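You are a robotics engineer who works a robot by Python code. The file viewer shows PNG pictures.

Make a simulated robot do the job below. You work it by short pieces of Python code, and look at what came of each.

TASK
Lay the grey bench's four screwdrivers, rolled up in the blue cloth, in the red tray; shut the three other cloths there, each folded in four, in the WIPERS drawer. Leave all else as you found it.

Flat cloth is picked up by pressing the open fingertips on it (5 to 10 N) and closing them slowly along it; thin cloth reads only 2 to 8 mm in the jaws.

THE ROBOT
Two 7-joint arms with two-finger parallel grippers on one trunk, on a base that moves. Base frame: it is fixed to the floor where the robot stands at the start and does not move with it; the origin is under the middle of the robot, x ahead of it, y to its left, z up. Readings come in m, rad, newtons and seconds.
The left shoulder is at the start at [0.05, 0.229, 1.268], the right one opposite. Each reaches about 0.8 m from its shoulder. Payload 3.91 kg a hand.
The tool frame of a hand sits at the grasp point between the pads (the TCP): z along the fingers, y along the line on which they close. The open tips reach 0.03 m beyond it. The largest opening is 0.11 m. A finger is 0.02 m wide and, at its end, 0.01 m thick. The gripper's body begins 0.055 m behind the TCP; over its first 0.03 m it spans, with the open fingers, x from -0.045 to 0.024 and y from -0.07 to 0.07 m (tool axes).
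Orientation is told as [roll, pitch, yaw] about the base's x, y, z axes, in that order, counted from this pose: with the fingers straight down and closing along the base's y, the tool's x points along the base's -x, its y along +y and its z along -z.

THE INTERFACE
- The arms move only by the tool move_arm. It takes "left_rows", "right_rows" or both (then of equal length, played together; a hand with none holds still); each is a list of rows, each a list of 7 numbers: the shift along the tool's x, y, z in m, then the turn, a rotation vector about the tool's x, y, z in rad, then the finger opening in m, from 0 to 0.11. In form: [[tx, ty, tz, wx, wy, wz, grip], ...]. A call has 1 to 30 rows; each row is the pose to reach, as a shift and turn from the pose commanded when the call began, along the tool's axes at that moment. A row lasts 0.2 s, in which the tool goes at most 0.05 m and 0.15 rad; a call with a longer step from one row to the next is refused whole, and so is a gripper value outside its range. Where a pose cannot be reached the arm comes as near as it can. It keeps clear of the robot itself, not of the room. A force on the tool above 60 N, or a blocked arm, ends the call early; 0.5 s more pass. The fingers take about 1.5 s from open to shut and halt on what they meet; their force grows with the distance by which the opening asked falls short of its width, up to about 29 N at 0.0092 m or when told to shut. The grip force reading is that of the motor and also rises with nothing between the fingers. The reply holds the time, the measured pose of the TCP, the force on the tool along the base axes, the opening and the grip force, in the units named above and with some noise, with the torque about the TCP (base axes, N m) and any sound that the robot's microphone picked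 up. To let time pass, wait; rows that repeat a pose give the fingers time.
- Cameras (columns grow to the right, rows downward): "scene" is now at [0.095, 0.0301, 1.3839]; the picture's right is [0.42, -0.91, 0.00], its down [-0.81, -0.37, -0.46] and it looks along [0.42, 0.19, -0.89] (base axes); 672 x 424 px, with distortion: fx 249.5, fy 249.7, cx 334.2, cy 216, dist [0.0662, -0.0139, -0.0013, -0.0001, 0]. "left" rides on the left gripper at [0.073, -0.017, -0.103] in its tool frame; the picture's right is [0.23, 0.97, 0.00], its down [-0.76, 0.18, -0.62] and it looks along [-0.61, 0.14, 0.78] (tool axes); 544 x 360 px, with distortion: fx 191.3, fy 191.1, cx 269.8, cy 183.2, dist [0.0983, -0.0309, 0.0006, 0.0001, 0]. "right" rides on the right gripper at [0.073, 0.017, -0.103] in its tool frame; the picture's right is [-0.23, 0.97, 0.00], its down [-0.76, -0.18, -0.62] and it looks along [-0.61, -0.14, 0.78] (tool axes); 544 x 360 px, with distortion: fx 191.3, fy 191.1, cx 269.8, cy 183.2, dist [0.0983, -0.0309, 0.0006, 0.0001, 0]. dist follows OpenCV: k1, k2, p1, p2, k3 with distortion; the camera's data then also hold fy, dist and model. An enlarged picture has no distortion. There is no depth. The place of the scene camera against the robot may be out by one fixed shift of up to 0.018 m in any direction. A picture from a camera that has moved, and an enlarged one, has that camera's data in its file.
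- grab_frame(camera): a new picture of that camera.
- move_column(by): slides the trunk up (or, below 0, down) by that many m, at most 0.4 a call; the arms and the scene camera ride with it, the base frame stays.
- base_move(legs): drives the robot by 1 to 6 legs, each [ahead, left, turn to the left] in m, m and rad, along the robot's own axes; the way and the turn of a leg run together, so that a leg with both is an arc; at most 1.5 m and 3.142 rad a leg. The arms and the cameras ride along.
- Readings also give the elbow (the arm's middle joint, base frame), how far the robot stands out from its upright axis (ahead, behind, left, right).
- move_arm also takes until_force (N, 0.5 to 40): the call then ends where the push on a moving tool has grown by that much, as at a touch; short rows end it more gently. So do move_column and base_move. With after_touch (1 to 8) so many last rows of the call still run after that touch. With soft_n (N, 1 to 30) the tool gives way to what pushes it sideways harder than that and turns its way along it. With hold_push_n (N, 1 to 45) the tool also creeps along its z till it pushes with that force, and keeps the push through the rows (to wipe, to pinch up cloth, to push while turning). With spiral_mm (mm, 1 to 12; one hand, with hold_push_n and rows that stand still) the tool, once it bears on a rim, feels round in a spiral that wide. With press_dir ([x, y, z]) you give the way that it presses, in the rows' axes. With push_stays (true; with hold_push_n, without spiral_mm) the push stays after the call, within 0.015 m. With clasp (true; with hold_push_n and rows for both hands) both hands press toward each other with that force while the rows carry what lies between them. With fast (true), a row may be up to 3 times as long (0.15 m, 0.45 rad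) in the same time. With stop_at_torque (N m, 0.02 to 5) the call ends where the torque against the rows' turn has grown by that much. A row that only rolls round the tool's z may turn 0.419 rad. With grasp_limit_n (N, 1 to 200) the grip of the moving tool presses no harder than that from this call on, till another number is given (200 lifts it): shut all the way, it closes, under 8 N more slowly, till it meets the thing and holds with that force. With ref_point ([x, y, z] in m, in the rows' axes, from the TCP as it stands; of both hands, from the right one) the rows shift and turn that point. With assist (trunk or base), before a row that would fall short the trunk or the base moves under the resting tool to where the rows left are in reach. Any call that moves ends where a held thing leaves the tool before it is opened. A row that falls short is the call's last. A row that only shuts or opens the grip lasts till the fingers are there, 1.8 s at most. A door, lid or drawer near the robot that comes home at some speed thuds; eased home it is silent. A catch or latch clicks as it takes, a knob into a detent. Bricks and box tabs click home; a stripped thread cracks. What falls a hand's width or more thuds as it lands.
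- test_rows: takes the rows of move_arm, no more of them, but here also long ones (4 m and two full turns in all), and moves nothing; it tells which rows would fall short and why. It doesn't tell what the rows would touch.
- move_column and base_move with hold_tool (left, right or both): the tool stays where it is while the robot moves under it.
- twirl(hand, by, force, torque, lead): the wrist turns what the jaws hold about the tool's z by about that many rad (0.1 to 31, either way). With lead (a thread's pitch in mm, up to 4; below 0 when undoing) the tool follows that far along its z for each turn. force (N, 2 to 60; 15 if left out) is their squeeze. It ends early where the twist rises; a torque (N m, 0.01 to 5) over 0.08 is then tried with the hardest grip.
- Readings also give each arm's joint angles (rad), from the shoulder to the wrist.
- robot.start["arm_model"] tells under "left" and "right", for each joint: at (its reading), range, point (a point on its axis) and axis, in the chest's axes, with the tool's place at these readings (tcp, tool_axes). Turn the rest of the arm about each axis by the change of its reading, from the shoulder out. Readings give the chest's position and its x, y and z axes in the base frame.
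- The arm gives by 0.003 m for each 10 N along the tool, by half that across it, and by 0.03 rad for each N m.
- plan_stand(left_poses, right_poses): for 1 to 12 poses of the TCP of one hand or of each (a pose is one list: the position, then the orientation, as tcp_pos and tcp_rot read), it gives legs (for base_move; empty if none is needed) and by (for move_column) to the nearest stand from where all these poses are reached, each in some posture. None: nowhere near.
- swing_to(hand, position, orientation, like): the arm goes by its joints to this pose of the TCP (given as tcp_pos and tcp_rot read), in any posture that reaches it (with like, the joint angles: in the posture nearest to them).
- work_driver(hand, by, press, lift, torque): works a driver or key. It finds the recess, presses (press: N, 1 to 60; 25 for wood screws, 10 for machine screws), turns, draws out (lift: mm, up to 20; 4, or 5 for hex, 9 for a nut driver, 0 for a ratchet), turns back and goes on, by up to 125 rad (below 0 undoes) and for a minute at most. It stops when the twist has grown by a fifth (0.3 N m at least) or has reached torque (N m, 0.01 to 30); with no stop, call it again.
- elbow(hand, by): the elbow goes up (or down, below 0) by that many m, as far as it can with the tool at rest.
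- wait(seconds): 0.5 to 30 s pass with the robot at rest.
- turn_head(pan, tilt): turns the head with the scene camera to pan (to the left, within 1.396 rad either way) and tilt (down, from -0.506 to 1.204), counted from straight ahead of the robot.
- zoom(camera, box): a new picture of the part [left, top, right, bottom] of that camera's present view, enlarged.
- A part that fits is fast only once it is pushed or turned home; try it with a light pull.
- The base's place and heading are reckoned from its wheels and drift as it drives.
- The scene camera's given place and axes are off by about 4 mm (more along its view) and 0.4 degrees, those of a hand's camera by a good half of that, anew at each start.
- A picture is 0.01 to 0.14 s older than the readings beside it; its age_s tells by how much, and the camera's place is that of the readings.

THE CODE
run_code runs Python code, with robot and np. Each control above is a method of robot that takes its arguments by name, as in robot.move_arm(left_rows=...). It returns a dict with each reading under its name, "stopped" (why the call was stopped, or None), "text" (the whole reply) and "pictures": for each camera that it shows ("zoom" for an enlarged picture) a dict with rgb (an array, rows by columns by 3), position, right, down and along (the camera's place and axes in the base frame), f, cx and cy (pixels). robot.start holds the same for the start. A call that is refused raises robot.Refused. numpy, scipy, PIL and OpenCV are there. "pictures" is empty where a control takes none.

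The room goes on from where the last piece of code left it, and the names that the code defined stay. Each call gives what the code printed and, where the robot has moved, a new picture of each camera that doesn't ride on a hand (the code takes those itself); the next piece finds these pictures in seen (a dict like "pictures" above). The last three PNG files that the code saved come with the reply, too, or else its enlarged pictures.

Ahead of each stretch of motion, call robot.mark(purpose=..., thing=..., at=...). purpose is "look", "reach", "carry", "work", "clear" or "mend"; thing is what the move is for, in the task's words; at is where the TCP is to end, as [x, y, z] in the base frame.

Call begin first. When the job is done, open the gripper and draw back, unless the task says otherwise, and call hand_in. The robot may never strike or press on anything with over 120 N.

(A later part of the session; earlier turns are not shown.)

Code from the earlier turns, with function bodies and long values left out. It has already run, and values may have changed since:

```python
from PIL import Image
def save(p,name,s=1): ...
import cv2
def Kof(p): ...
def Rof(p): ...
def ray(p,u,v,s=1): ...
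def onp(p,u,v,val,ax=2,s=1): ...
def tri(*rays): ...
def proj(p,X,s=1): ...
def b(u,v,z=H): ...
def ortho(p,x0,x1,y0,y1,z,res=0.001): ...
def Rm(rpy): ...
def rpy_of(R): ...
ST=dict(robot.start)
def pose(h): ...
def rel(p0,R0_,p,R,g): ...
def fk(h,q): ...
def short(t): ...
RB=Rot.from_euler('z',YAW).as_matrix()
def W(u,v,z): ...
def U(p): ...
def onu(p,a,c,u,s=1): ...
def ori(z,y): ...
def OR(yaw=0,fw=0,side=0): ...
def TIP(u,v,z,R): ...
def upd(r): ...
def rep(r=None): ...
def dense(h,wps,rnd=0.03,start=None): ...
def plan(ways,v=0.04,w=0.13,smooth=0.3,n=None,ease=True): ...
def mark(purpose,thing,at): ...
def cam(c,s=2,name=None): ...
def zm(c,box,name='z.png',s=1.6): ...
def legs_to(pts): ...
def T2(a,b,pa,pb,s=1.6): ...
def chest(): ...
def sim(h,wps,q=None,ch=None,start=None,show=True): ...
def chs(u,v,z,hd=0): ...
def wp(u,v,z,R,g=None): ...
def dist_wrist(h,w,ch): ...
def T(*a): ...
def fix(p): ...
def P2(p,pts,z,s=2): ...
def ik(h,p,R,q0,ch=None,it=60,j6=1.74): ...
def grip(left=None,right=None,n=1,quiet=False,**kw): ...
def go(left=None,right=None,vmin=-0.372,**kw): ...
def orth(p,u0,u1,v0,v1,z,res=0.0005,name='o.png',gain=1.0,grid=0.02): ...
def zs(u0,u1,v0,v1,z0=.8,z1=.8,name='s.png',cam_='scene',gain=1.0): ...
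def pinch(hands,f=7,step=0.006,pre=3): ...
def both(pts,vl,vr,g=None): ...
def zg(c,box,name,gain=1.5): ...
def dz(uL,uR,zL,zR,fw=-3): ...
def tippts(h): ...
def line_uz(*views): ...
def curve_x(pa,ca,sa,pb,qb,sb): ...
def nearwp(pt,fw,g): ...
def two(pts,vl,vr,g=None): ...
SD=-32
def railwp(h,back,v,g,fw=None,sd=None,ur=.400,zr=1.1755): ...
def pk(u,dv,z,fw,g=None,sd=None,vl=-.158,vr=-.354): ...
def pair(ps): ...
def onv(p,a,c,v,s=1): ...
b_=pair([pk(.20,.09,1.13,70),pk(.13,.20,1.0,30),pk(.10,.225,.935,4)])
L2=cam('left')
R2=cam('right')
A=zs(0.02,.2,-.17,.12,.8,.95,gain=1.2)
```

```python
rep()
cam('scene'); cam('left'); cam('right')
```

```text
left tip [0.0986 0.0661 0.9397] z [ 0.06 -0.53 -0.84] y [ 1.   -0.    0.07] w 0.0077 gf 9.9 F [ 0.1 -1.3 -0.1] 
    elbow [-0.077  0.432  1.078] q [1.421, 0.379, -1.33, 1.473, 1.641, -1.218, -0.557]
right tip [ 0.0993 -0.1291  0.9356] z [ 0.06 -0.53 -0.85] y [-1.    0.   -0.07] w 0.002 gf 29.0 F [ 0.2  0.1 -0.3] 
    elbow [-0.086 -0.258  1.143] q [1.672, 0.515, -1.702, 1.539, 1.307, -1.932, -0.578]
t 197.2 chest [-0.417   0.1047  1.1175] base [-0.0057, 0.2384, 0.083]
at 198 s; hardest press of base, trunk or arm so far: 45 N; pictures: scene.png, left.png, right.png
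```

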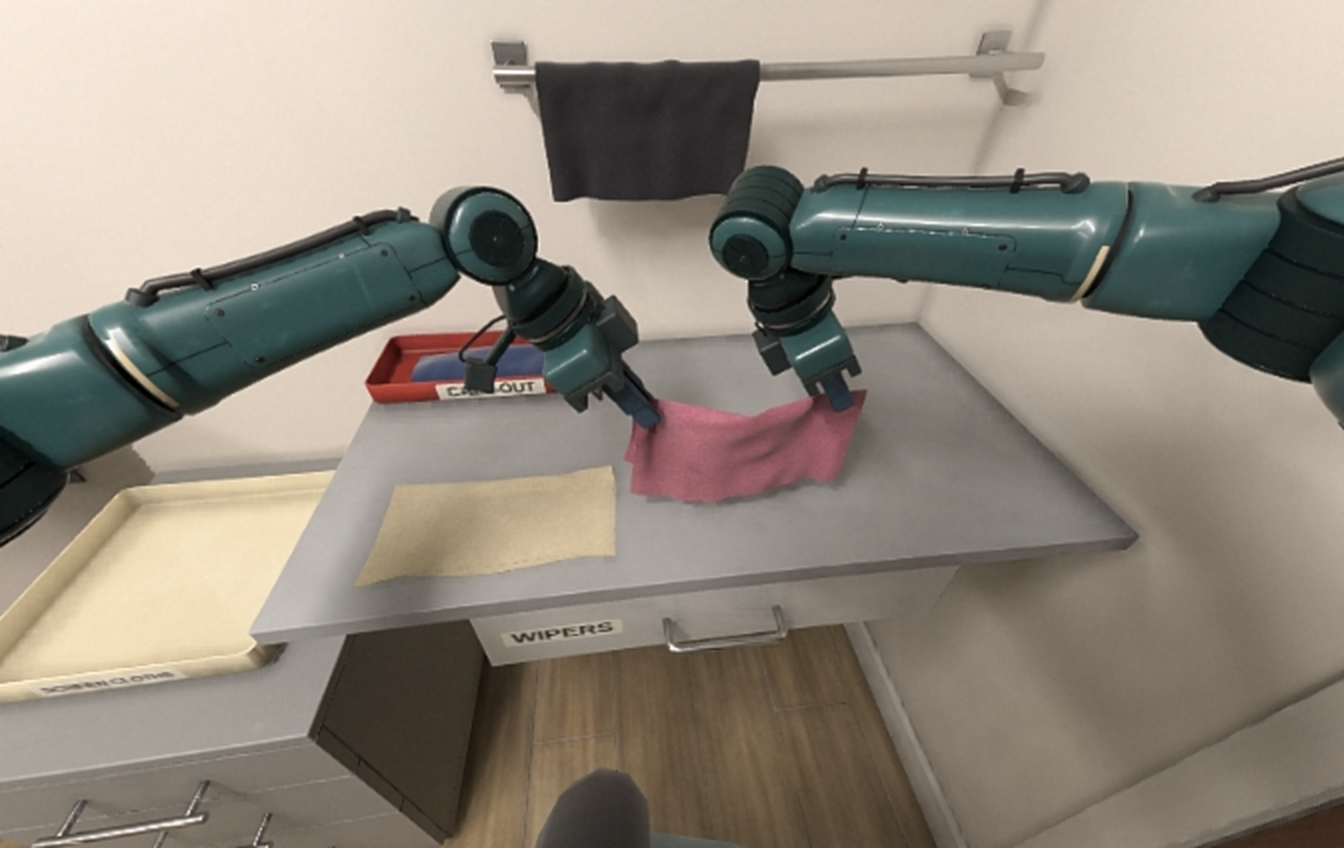

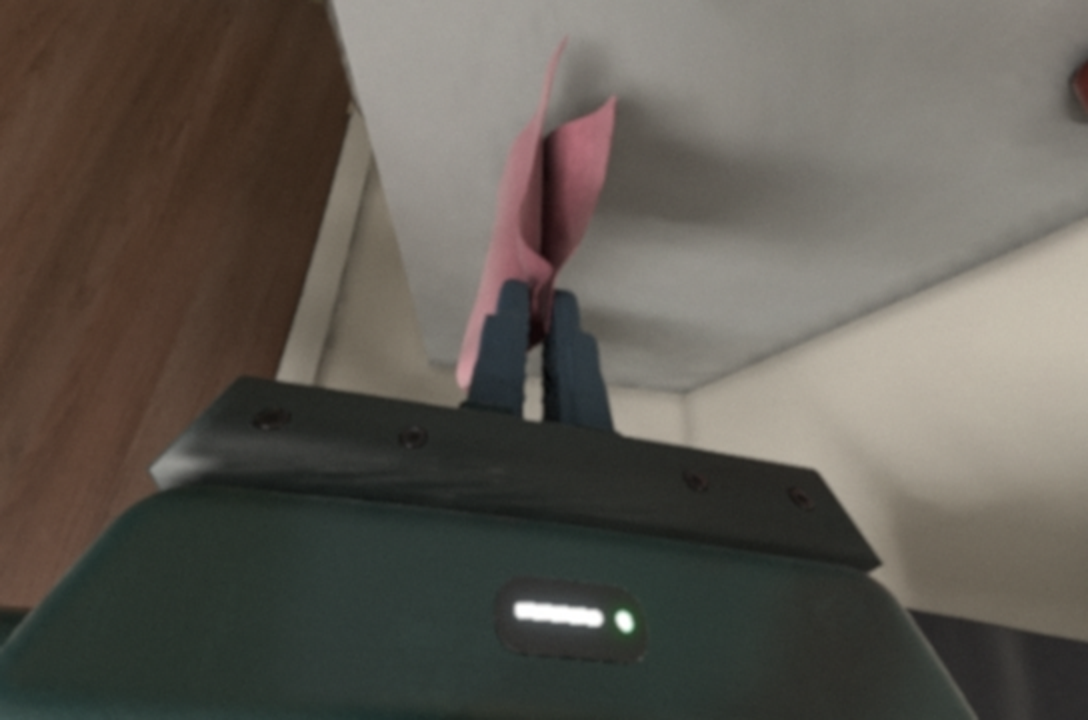

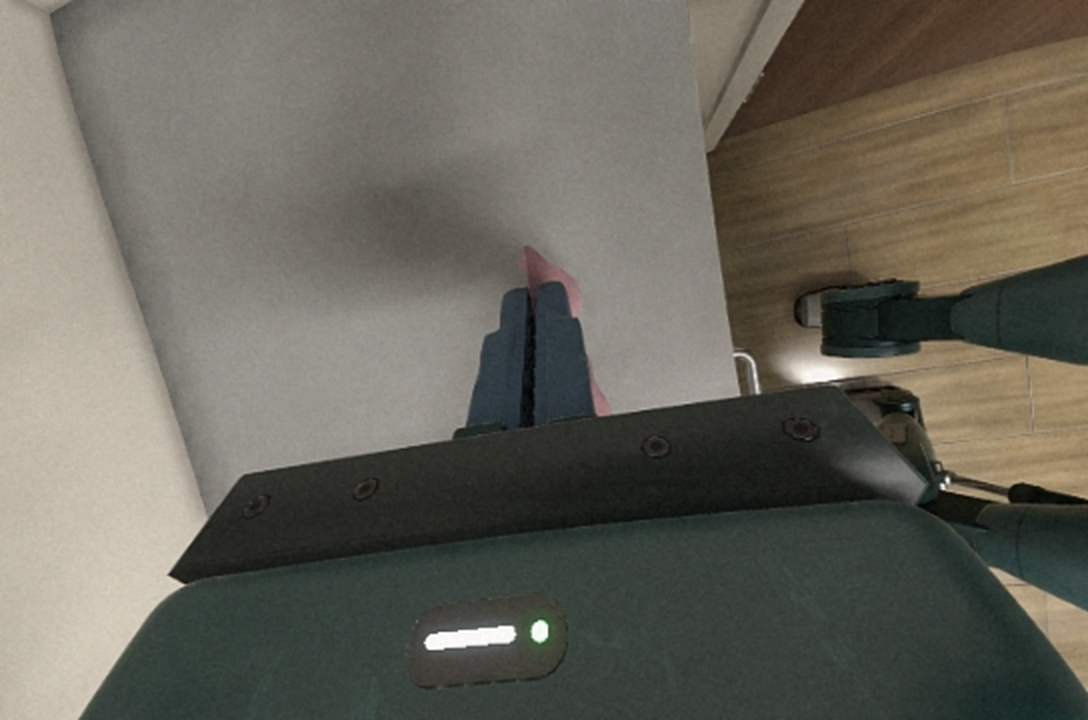

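```python
print(SD)
K=dict(vl=-.154,vr=-.358)
ps=[pk(.110,.222,.928,4,**K),pk(.135,.220,.912,4,**K),pk(.160,.220,.893,4,**K)]
go(**pair(ps+[pk(.14,.22,.86,2,**K),pk(.14,.22,.808,0,**K)]),test=True)
mark('mend','pink cloth',ps[-1][1][0])
go(**pair(ps),v=.014)
cam('left');cam('right')
zs(-.02,.3,-.22,.16,.8,.92,'s.png')
```

```text
-32
5 rows every row is in reach
stopped: None ["left joints allow a turn about the tool's z of: [2.094, -3.84]", "right joints allow a turn about the tool's z of: [3.84, -2.269]", 'hardest press of base, trunk or arm so far: 45 N', 'stops so far: 1']
left tip [0.1595 0.0671 0.8966] z [ 0.06 -0.53 -0.85] y [1.   0.   0.07] w 0.0023 gf 28.7 F [ 0.1 -1.  -0.1] 
    elbow [-0.069  0.392  1.063] q [1.37, 0.243, -1.328, 1.117, 1.649, -1.21, -0.803]
right tip [ 0.1604 -0.1383  0.8923] z [ 0.06 -0.54 -0.84] y [-1.   -0.01 -0.07] w 0.002 gf 29.5 F [-0.1  0.1 -0.4] 
    elbow [-0.072 -0.222  1.13 ] q [1.625, 0.389, -1.805, 1.213, 1.258, -1.758, -0.744]
t 199.4 chest [-0.4172  0.1048  1.1187] base [-0.0057, 0.2384, 0.083]
at 200 s; hardest press of base, trunk or arm so far: 45 N; pictures: scene, left.png, right.png, s.png
```

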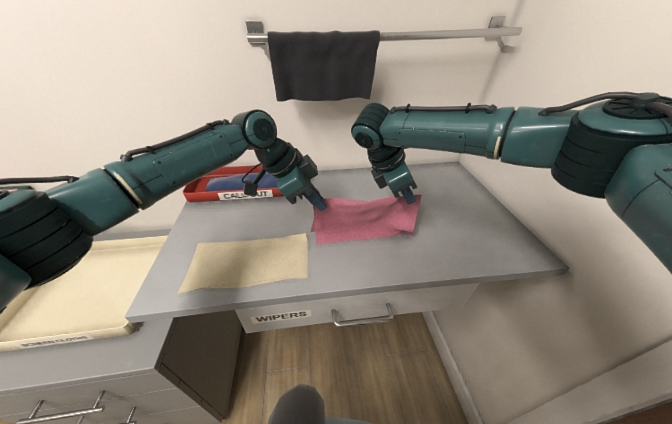

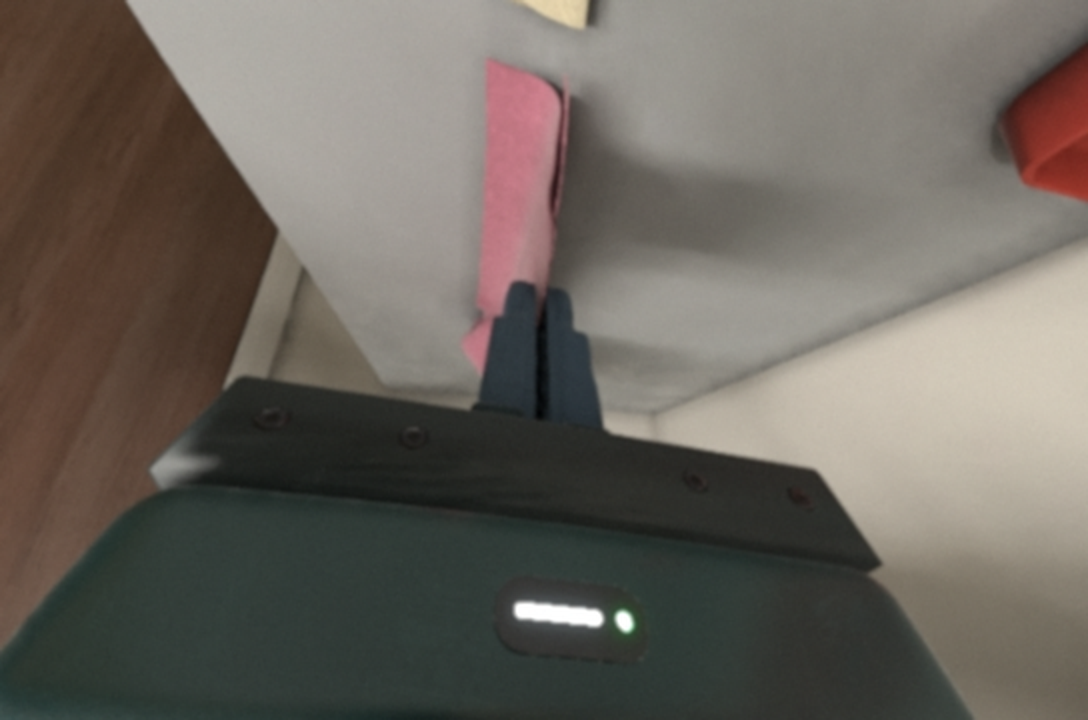

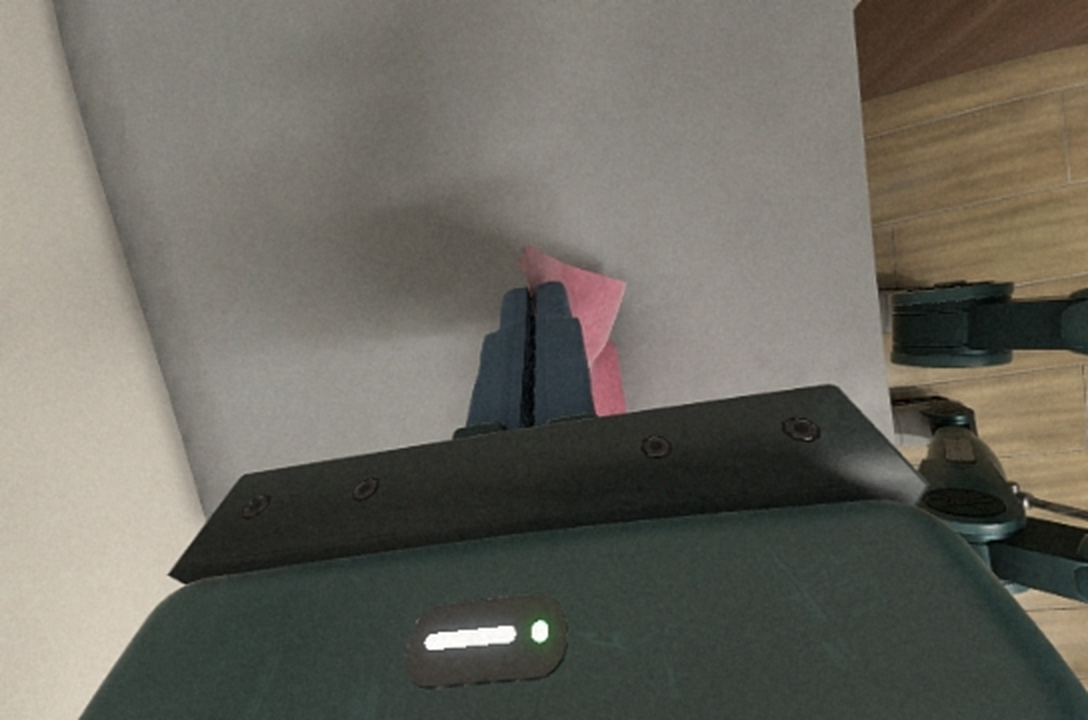

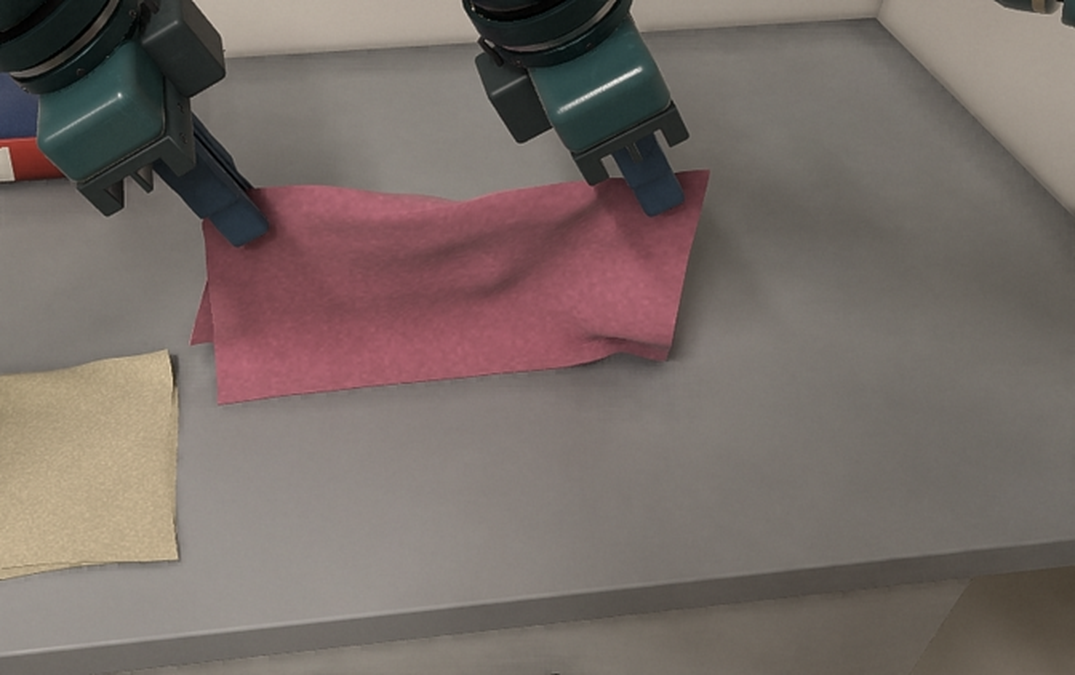

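```python
ps=[pk(.148,.220,.887,0,**K),pk(.128,.220,.862,-3,**K)]
mark('mend','pink cloth',ps[-1][1][0])
go(**pair(ps),v=.010)
cam('left');cam('right')
zs(-.02,.3,-.22,.16,.8,.92,'s.png')
```

```text
stopped: None ["left joints allow a turn about the tool's z of: [2.094, -3.84]", "right joints allow a turn about the tool's z of: [3.84, -2.269]", 'hardest press of base, trunk or arm so far: 45 N', 'stops so far: 1']
left tip [0.1287 0.0657 0.8655] z [-0.04 -0.53 -0.85] y [ 1.   -0.   -0.05] w 0.0023 gf 28.9 F [ 0.1 -0.9 -0.2] 
    elbow [-0.073  0.396  1.043] q [1.306, 0.257, -1.328, 1.154, 1.679, -1.236, -0.764]
right tip [ 0.1278 -0.1375  0.8624] z [-0.05 -0.53 -0.85] y [-1.   -0.    0.06] w 0.002 gf 29.2 F [ 0.1 -0.  -0.1] 
    elbow [-0.073 -0.225  1.113] q [1.566, 0.401, -1.801, 1.239, 1.311, -1.805, -0.752]
t 201.1 chest [-0.4172  0.1048  1.1187] base [-0.0057, 0.2384, 0.083]
at 201 s; hardest press of base, trunk or arm so far: 45 N; pictures: scene, left.png, right.png, s.png
```

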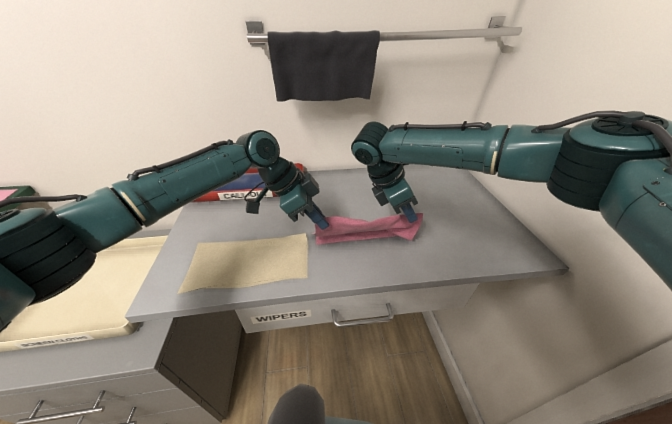

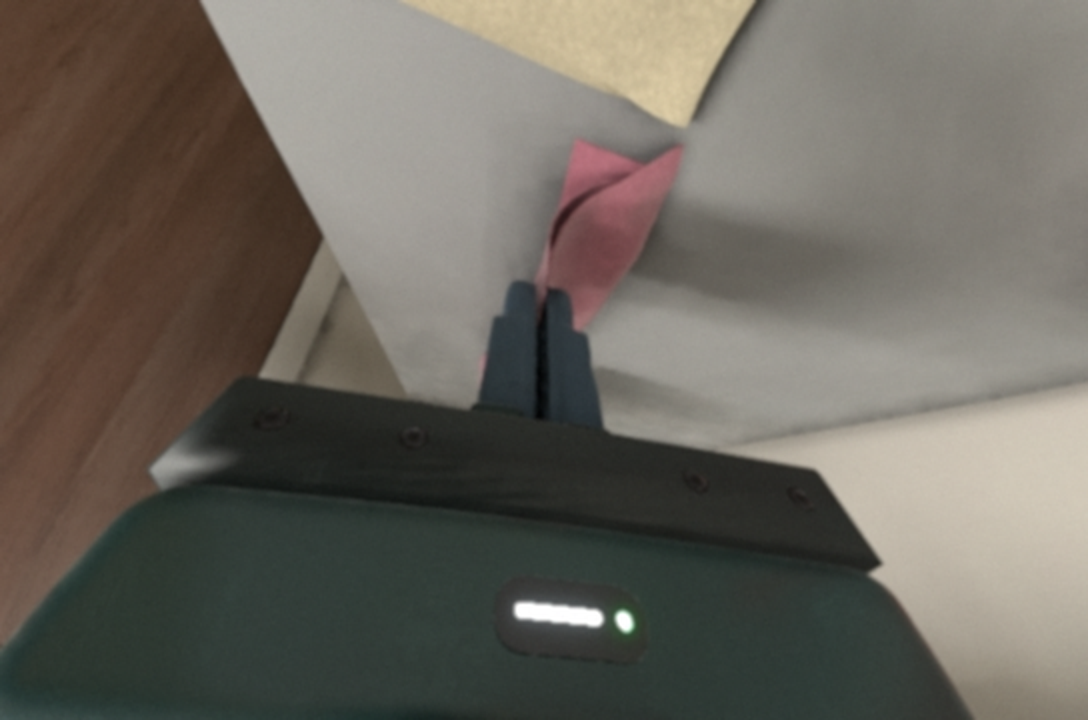

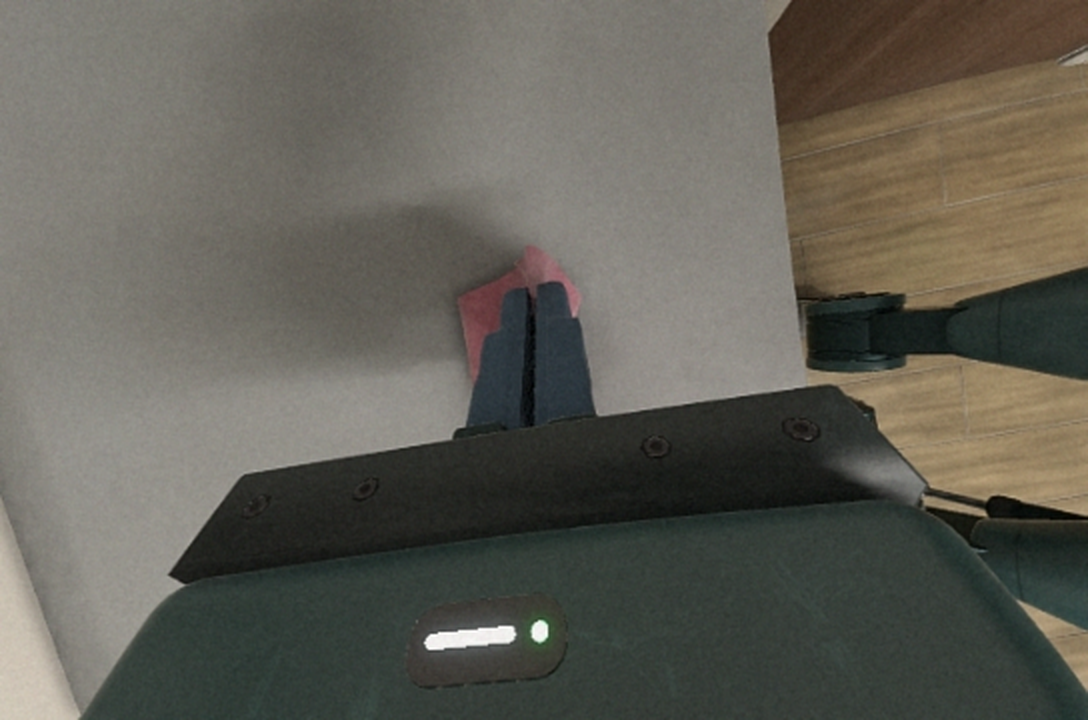

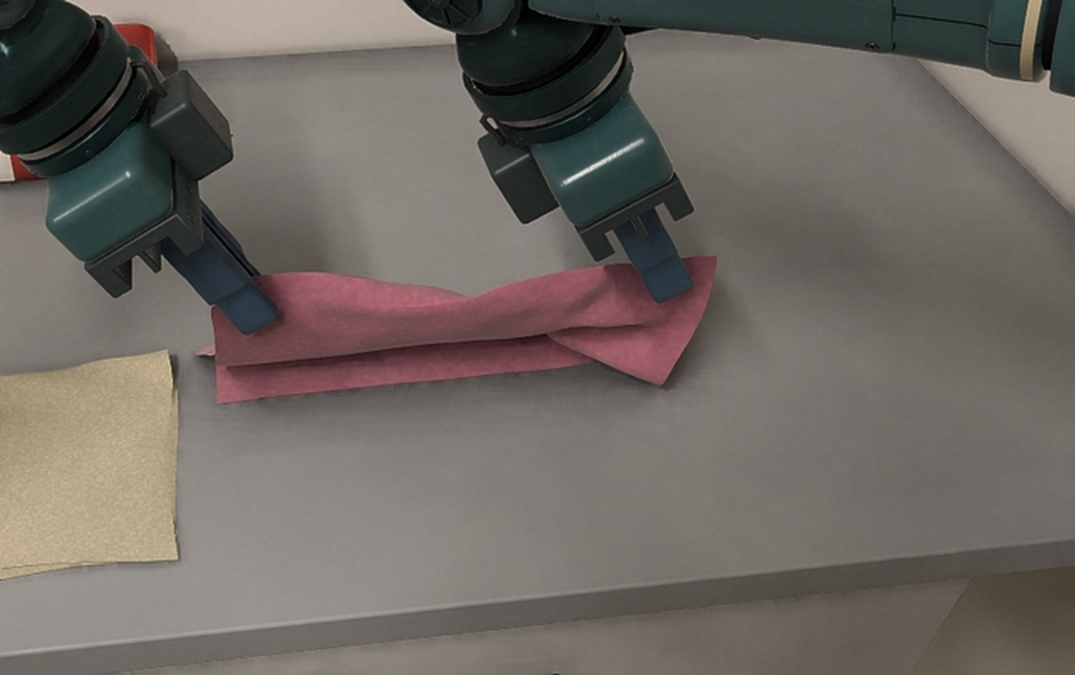

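```python
for u,fw in[(.25,0),(.25,10),(.27,10),(.27,20),(.28,25)]:
    ps=[pk(.18,.22,.87,fw/2,**K),pk(u,.22,.82,fw,**K)]
    rows=plan(pair(ps),v=.04)
    print(u,fw,robot.test_rows(**rows)['text'][:300])
    sim('right',[p[1] for p in ps]);
q=zs(-.02,.3,-.22,.16,.8,.92,None)
print(P2(q,[(218,403),(590,363),(665,385),(178,560),(168,350)],.802,1.6))
```

```text
0.25 0 left hand would fall short: row 3, 4 (row 3: the arm is stretched; short by 0.007 m and 0.0 rad; no clear posture reaches the last pose from here; it does with the base 0.1 m ahead and 0.0 to the left; it does with the tool turned by [0.035, -0.436, 0.279] rad about the base axes; with assist the ro
right err 0.0002 (max 0.0002) elbow [-0.062 -0.187  1.124] minv -0.217 q [ 1.61  0.27 -1.91  0.97  1.36 -1.69 -0.87]
right err 0.0216 (max 0.0216) elbow [-0.067 -0.064  1.06 ] minv -0.217 q [ 1.4  -0.13 -1.92  0.06  1.34 -1.5  -1.31]
0.25 10 left hand would fall short: row 4 (row 4: the arm is stretched; short by 0.005 m and 0.0 rad; the last pose is in reach with the trunk moved by -0.05 m; with assist the robot looks for a place from which the rows are in reach)
right err 0.0001 (max 0.0001) elbow [-0.065 -0.202  1.128] minv -0.219 q [ 1.62  0.32 -1.9   1.09  1.31 -1.65 -0.77]
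right err 0.0001 (max 0.0001) elbow [-0.058 -0.117  1.075] minv -0.219 q [ 1.45  0.04 -1.92  0.45  1.25 -1.43 -1.  ]
0.27 10 left hand would fall short: row 5 (row 5: the arm is stretched; short by 0.029 m and 0.017 rad; no clear posture reaches the last pose from here; it does with the base 0.1 m ahead and 0.0 to the left; it does with the tool turned by [-0.017, -0.454, 0.279] rad about the base axes; with assist the ro
right err 0.0001 (max 0.0001) elbow [-0.065 -0.202  1.128] minv -0.219 q [ 1.62  0.32 -1.9   1.09  1.31 -1.65 -0.77]
right err 0.0112 (max 0.0112) elbow [-0.062 -0.088  1.066] minv -0.219 q [ 1.42 -0.05 -1.91  0.23  1.26 -1.39 -1.11]
0.27 20 every row is in reach
right err 0.0001 (max 0.0001) elbow [-0.069 -0.215  1.129] minv -0.221 q [ 1.63  0.37 -1.9   1.19  1.24 -1.62 -0.67]
right err 0.0000 (max 0.0000) elbow [-0.058 -0.138  1.078] minv -0.221 q [ 1.46  0.11 -1.92  0.61  1.14 -1.33 -0.8 ]
0.28 25 every row is in reach
right err 0.0001 (max 0.0001) elbow [-0.071 -0.221  1.13 ] minv -0.222 q [ 1.63  0.39 -1.9   1.24  1.21 -1.6  -0.62]
right err 0.0000 (max 0.0000) elbow [-0.059 -0.144  1.077] minv -0.222 q [ 1.46  0.13 -1.93  0.65  1.08 -1.28 -0.71]
[[ 0.1265  0.0912  0.802 ]
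 [ 0.1324 -0.1093  0.802 ]
 [ 0.1122 -0.1439  0.802 ]
 [ 0.0322  0.1153  0.802 ]
 [ 0.1683  0.1159  0.802 ]]
at 201 s; hardest press of base, trunk or arm so far: 45 N; pictures: scene, 427_zoom.png
```

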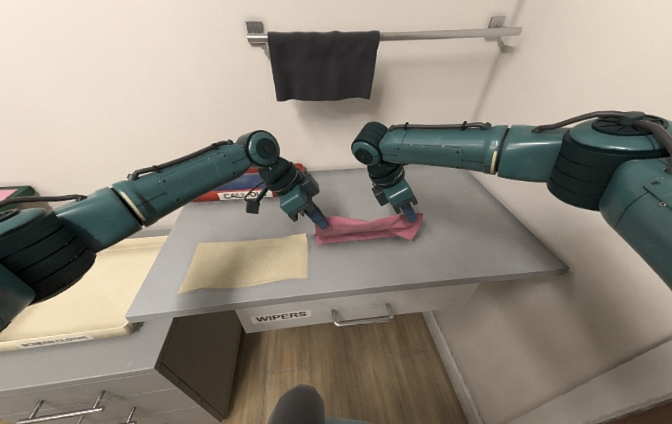

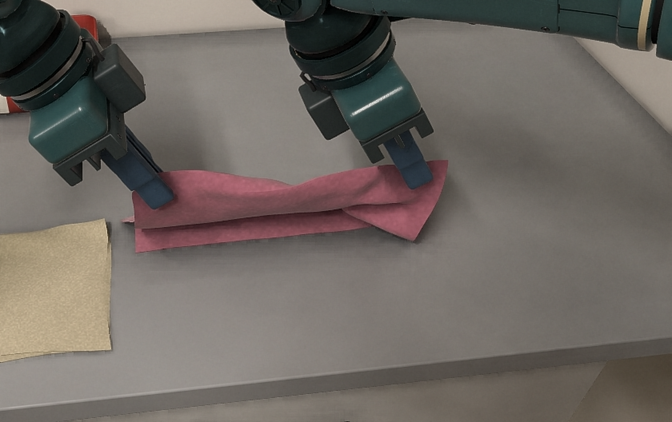

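```python
ps=[pk(.19,.22,.862,8,**K),pk(.245,.22,.838,16,**K),pk(.272,.22,.816,22,**K)]
mark('mend','pink cloth',ps[-1][1][0])
go(**pair(ps),v=.02,quiet=True)
grip(.03,.03,quiet=True)
L=[pk(.272,.23,.85,22,.03,**K)[0],wp(.21,.065,.875,OR(-90,10,-15),.03),wp(.15,.06,.86,OR(-90,0,0),.03)]
R=[pk(.272,.23,.85,22,.03,**K)[1],wp(.21,-.125,.875,OR(90,10,-15),.03),wp(.15,-.125,.86,OR(90,0,0),.03)]
mark('mend','pink cloth',R[-1][0])
go(left=L,right=R,v=.03)
cam('left');cam('right')
q=zs(.05,.33,-.22,.16,.8,.84,'s.png')
```

```text
stopped: None ["left joints allow a turn about the tool's z of: [2.269, -3.665]", "right joints allow a turn about the tool's z of: [3.84, -1.92]", 'hardest press of base, trunk or arm so far: 45 N', 'stops so far: 1']
left tip [0.1496 0.0607 0.8604] z [-0.  0. -1.] y [ 1. -0. -0.] w 0.0304 gf 0.1 F [ 0.2 -0.6 -0.5] 
    elbow [-0.066  0.268  1.094] q [1.478, -0.155, -1.532, 0.684, 1.471, -1.538, -0.738]
right tip [ 0.1493 -0.1247  0.86  ] z [-0. -0. -1.] y [-1. -0.  0.] w 0.0301 gf 0.0 F [-0.  -0.1 -0.2] 
    elbow [-0.103 -0.287  1.1  ] q [1.491, 0.623, -1.569, 1.253, 1.524, -1.511, -0.934]
t 206.7 chest [-0.4171  0.1047  1.121 ] base [-0.0057, 0.2384, 0.083]
at 207 s; hardest press of base, trunk or arm so far: 45 N; pictures: scene, left.png, right.png, s.png
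```

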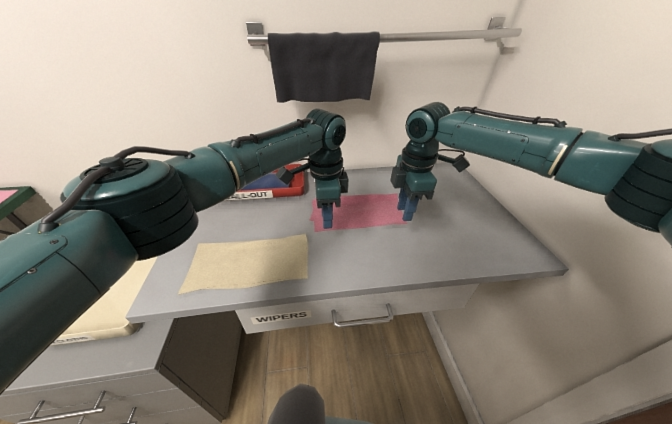

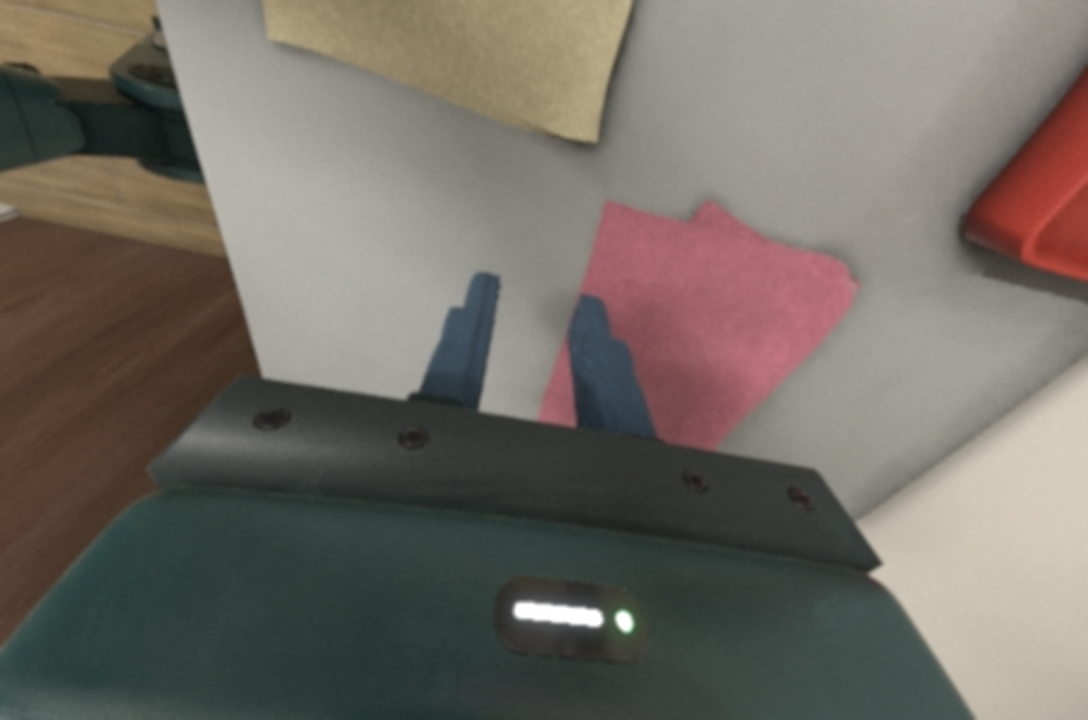

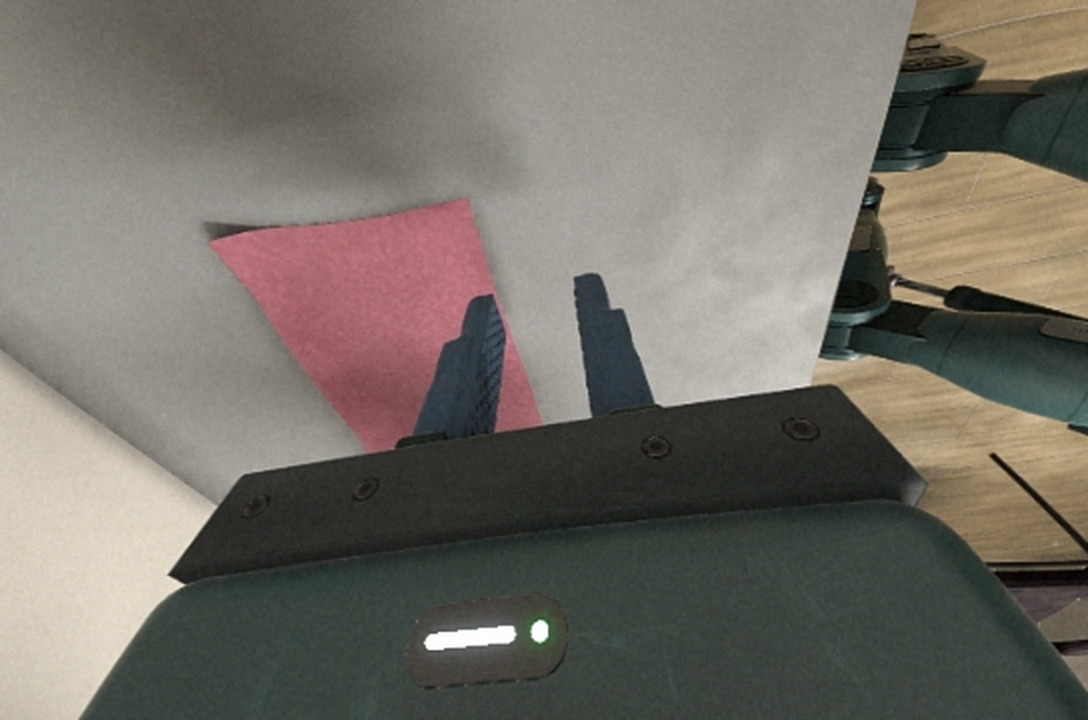

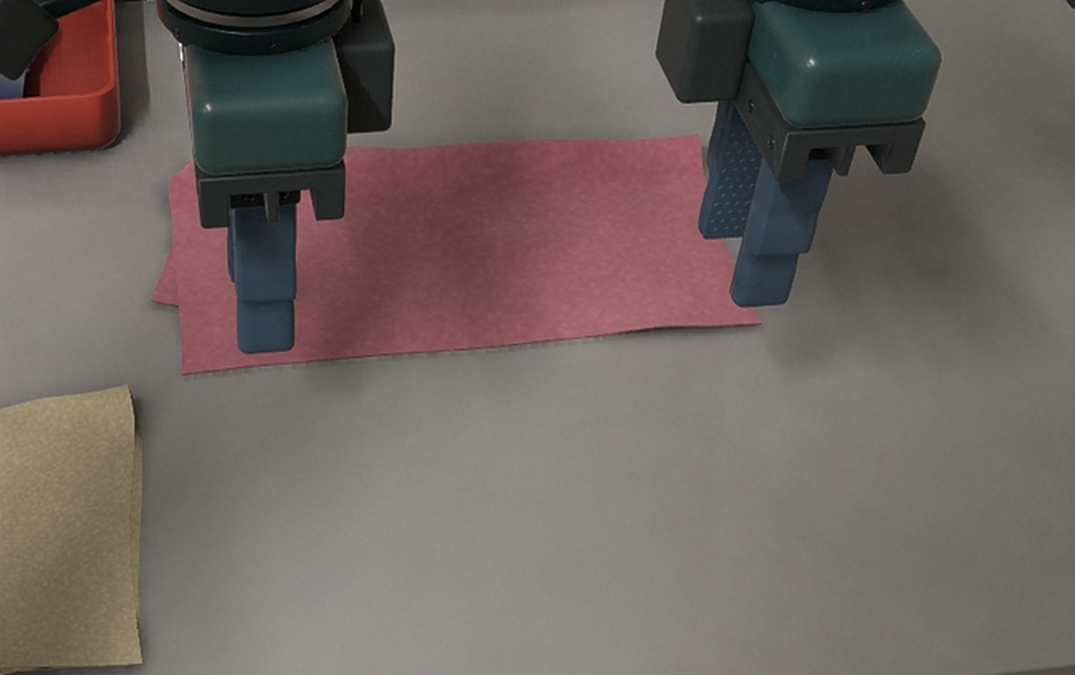

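```python
pl=robot.grab_frame(camera='left')['pictures']['left'];pr=robot.grab_frame(camera='right')['pictures']['right']
print('L',P2(pl,[(607,202),(710,201),(857,286),(835,258),(540,415),(718,445)],.803))
print('R',P2(pr,[(468,199),(208,243),(540,422),(365,450),(380,215)],.80))
print('S',P2(q,[(183,373),(152,300),(760,323),(698,136),(400,148),(450,350),(550,140)],.802,1.6))
orth(pr,.14,.34,-.19,-.03,.80,res=.0003,name='o1.png',gain=1.0)
orth(pl,.14,.34,-.03,.13,.803,res=.0003,name='o2.png',gain=1.0)
zg('right',[80,80,270,200],'z.png',1.0)
```

```text
L [[ 0.1746  0.0901  0.803 ]
 [ 0.2207  0.1004  0.803 ]
 [ 0.3149  0.0772  0.803 ]
 [ 0.2938  0.0882  0.803 ]
 [ 0.1762 -0.0549  0.803 ]
 [ 0.3107 -0.0543  0.803 ]]
R [[ 0.1784 -0.154   0.8   ]
 [ 0.3091 -0.1606  0.8   ]
 [ 0.1799  0.0024  0.8   ]
 [ 0.3158  0.0005  0.8   ]
 [ 0.2219 -0.1561  0.8   ]]
S [[ 0.1728  0.0934  0.802 ]
 [ 0.2193  0.1043  0.802 ]
 [ 0.1748 -0.1539  0.802 ]
 [ 0.3089 -0.1682  0.802 ]
 [ 0.316  -0.0206  0.802 ]
 [ 0.1736 -0.0189  0.802 ]
 [ 0.3141 -0.0949  0.802 ]]
at 207 s; hardest press of base, trunk or arm so far: 45 N; pictures: o1.png, o2.png, z.png
```

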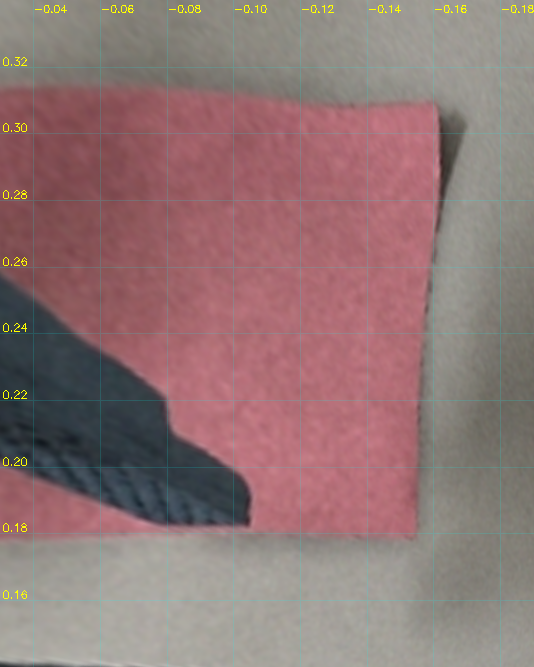

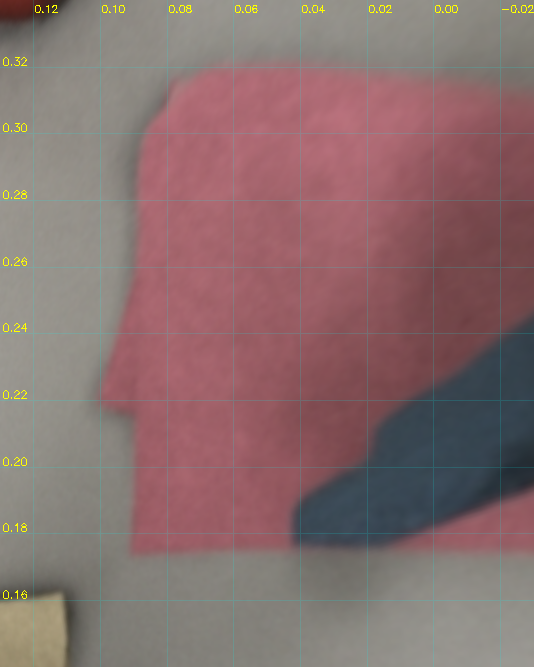

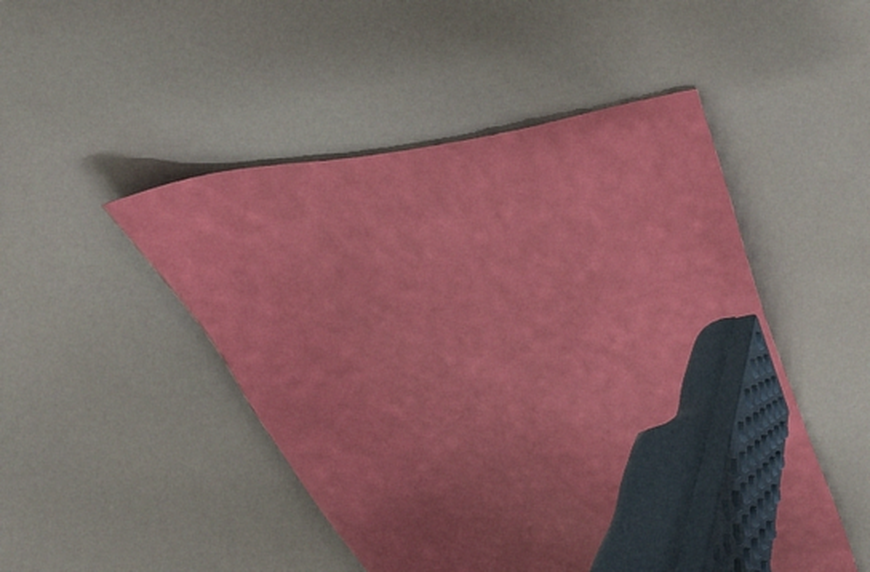

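```python
def avg(c,box,n=6):
    ps=[robot.zoom(camera=c,box=box)['pictures']['zoom'] for i in range(n)]
    p=dict(ps[0]);p['rgb']=np.mean([x['rgb'].astype('f4') for x in ps],0).astype('f4');return fix(p) if c=='scene' else p
def enh(p,u0,u1,v0,v1,z,name,res=.0004,k=8,s1=3,s2=25):
    p=dict(p);f=p['rgb'];p['rgb']=f.astype('u1')
    im=orth(p,u0,u1,v0,v1,z,res=res,name=name).astype('f4')[...,0]
    a=cv2.GaussianBlur(im,(0,0),sigmaX=s1*4,sigmaY=s1);b=cv2.GaussianBlur(im,(0,0),s2)
    o=np.clip(128+k*(a-b),0,255).astype('u1');o=cv2.cvtColor(o,cv2.COLOR_GRAY2RGB)
    for x in np.arange(np.ceil(u0/.01)*.01,u1,.01): cv2.putText(o,'%.2f-'%x,(2,int((u1-x)/res)+4),0,.36,(255,255,0),1)
    for y in np.arange(np.ceil(v0/.02)*.02,v1,.02): cv2.putText(o,'|%.2f'%y,(int((v1-y)/res),12),0,.34,(255,255,0),1)
    Image.fromarray(o).save(name)
a=avg('scene',[305,185,425,240])
enh(a,.16,.33,-.18,.11,.802,'e1.png',res=.0003)
b=avg('right',[150,85,250,150],3)
save({'rgb':np.clip((b['rgb']-60)*2,0,255).astype('u1')},'e2.png',1.6)
b=zg('right',[170,92,240,115],'e3.png',1.0)
```

```text
at 207 s; hardest press of base, trunk or arm so far: 45 N; pictures: e1.png, e2.png, e3.png
```

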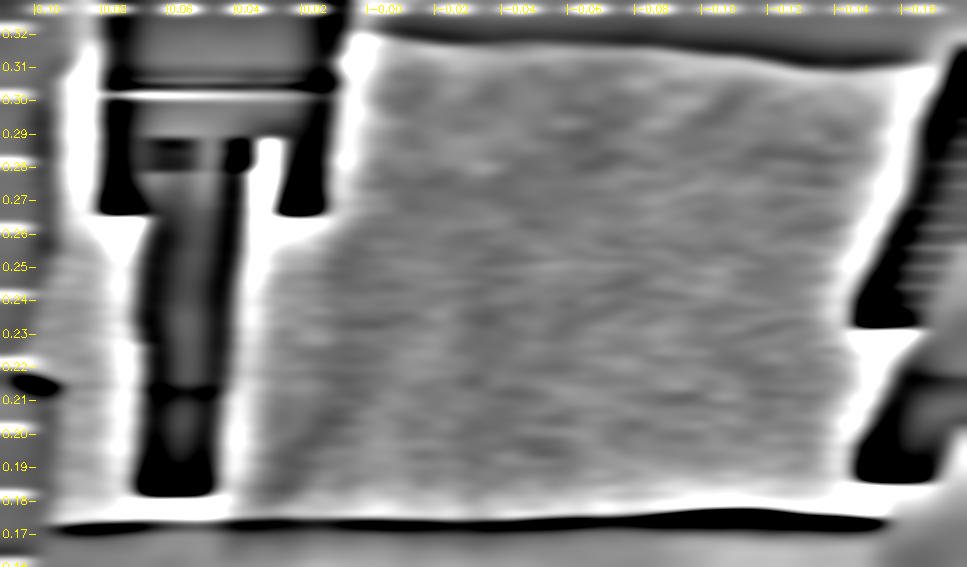

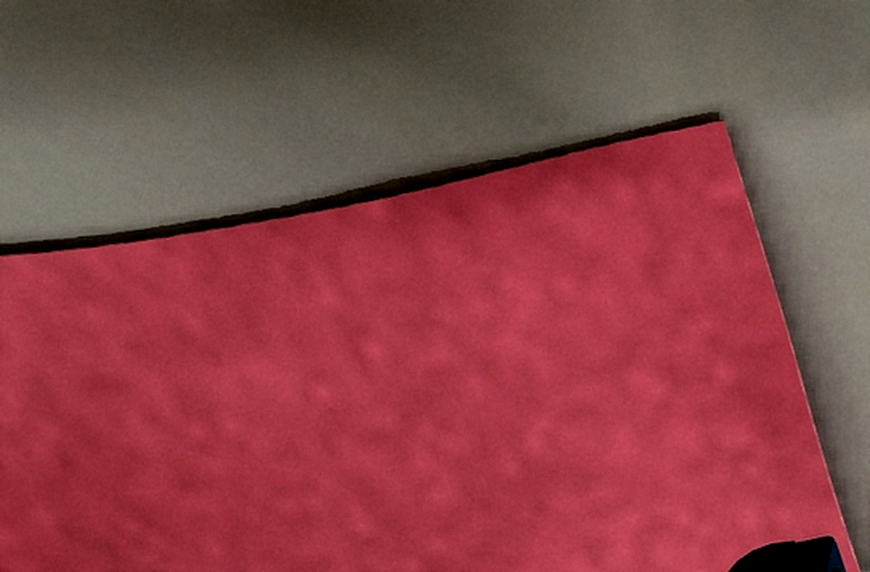

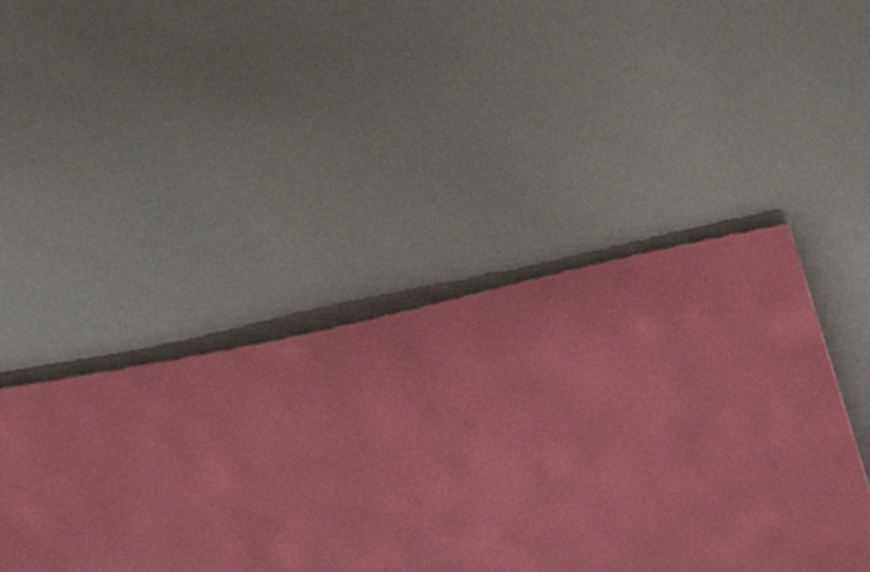

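```python
for sd in (0,-5,-10):
    rows=plan(dict(left=[wp(.196,.063,.802,OR(-90,0,sd),.028)],right=[wp(.196,-.127,.80,OR(90,0,0),.028)]))
    print(sd,robot.test_rows(**rows)['text'][:400])
print(ST.keys())
```

```text
0 left hand would fall short: row 2, 3 (row 2: joint 2 at its end (1 is at the shoulder); short by 0.01 m and 0.0 rad; no clear posture reaches the last pose from here; it does with the base 0.1 m ahead and 0.0 to the left; it does with the tool turned by [0.035, -0.524, 0.0] rad about the base axes; with assist the robot looks for a place from which the rows are in reach)
-5 left hand would fall short: row 3 (row 3: the arm is stretched; short by 0.025 m and 0.035 rad; no clear posture reaches the last pose from here; it does with the base 0.1 m ahead and 0.0 to the left; it does with the tool turned by [0.035, -0.524, 0.052] rad about the base axes; with assist the robot looks for a place from which the rows are in reach)
-10 left hand would fall short: row 3 (row 3: the arm is stretched; short by 0.015 m and 0.035 rad; the last pose is in reach with the trunk moved by -0.05 m; with assist the robot looks for a place from which the rows are in reach)
dict_keys(['stopped', 'text', 't', 'left_tcp_pos', 'left_tcp_rot', 'left_wrist_force', 'left_wrist_torque', 'left_grip_width', 'left_grip_force', 'left_joint angles', 'left_elbow', 'right_tcp_pos', 'right_tcp_rot', 'right_wrist_force', 'right_wrist_torque', 'right_grip_width', 'right_grip_force', 'right_joint angles', 'right_elbow', 'trunk travel left (down, up)', 'robot x, y, heading', 'stands out', 'chest position', 'chest axes', 'head pan, tilt', 'pictures', 'arm_model', "left joints allow a turn about the tool's z of", "right joints allow a turn about the tool's z of", 'the right forearm leant on something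, up to 29 N', 'stops so far', 'stopped in row 3 (right hand)', 'the right forearm leant on something, up to 10 N', 'stopped in row 4 (left hand)', 'left_mean force', 'right_mean force', 'the right forearm leant on something, up to 45 N', 'hardest press of base, trunk or arm so far'])
at 207 s; hardest press of base, trunk or arm so far: 45 N; pictures: scene
```

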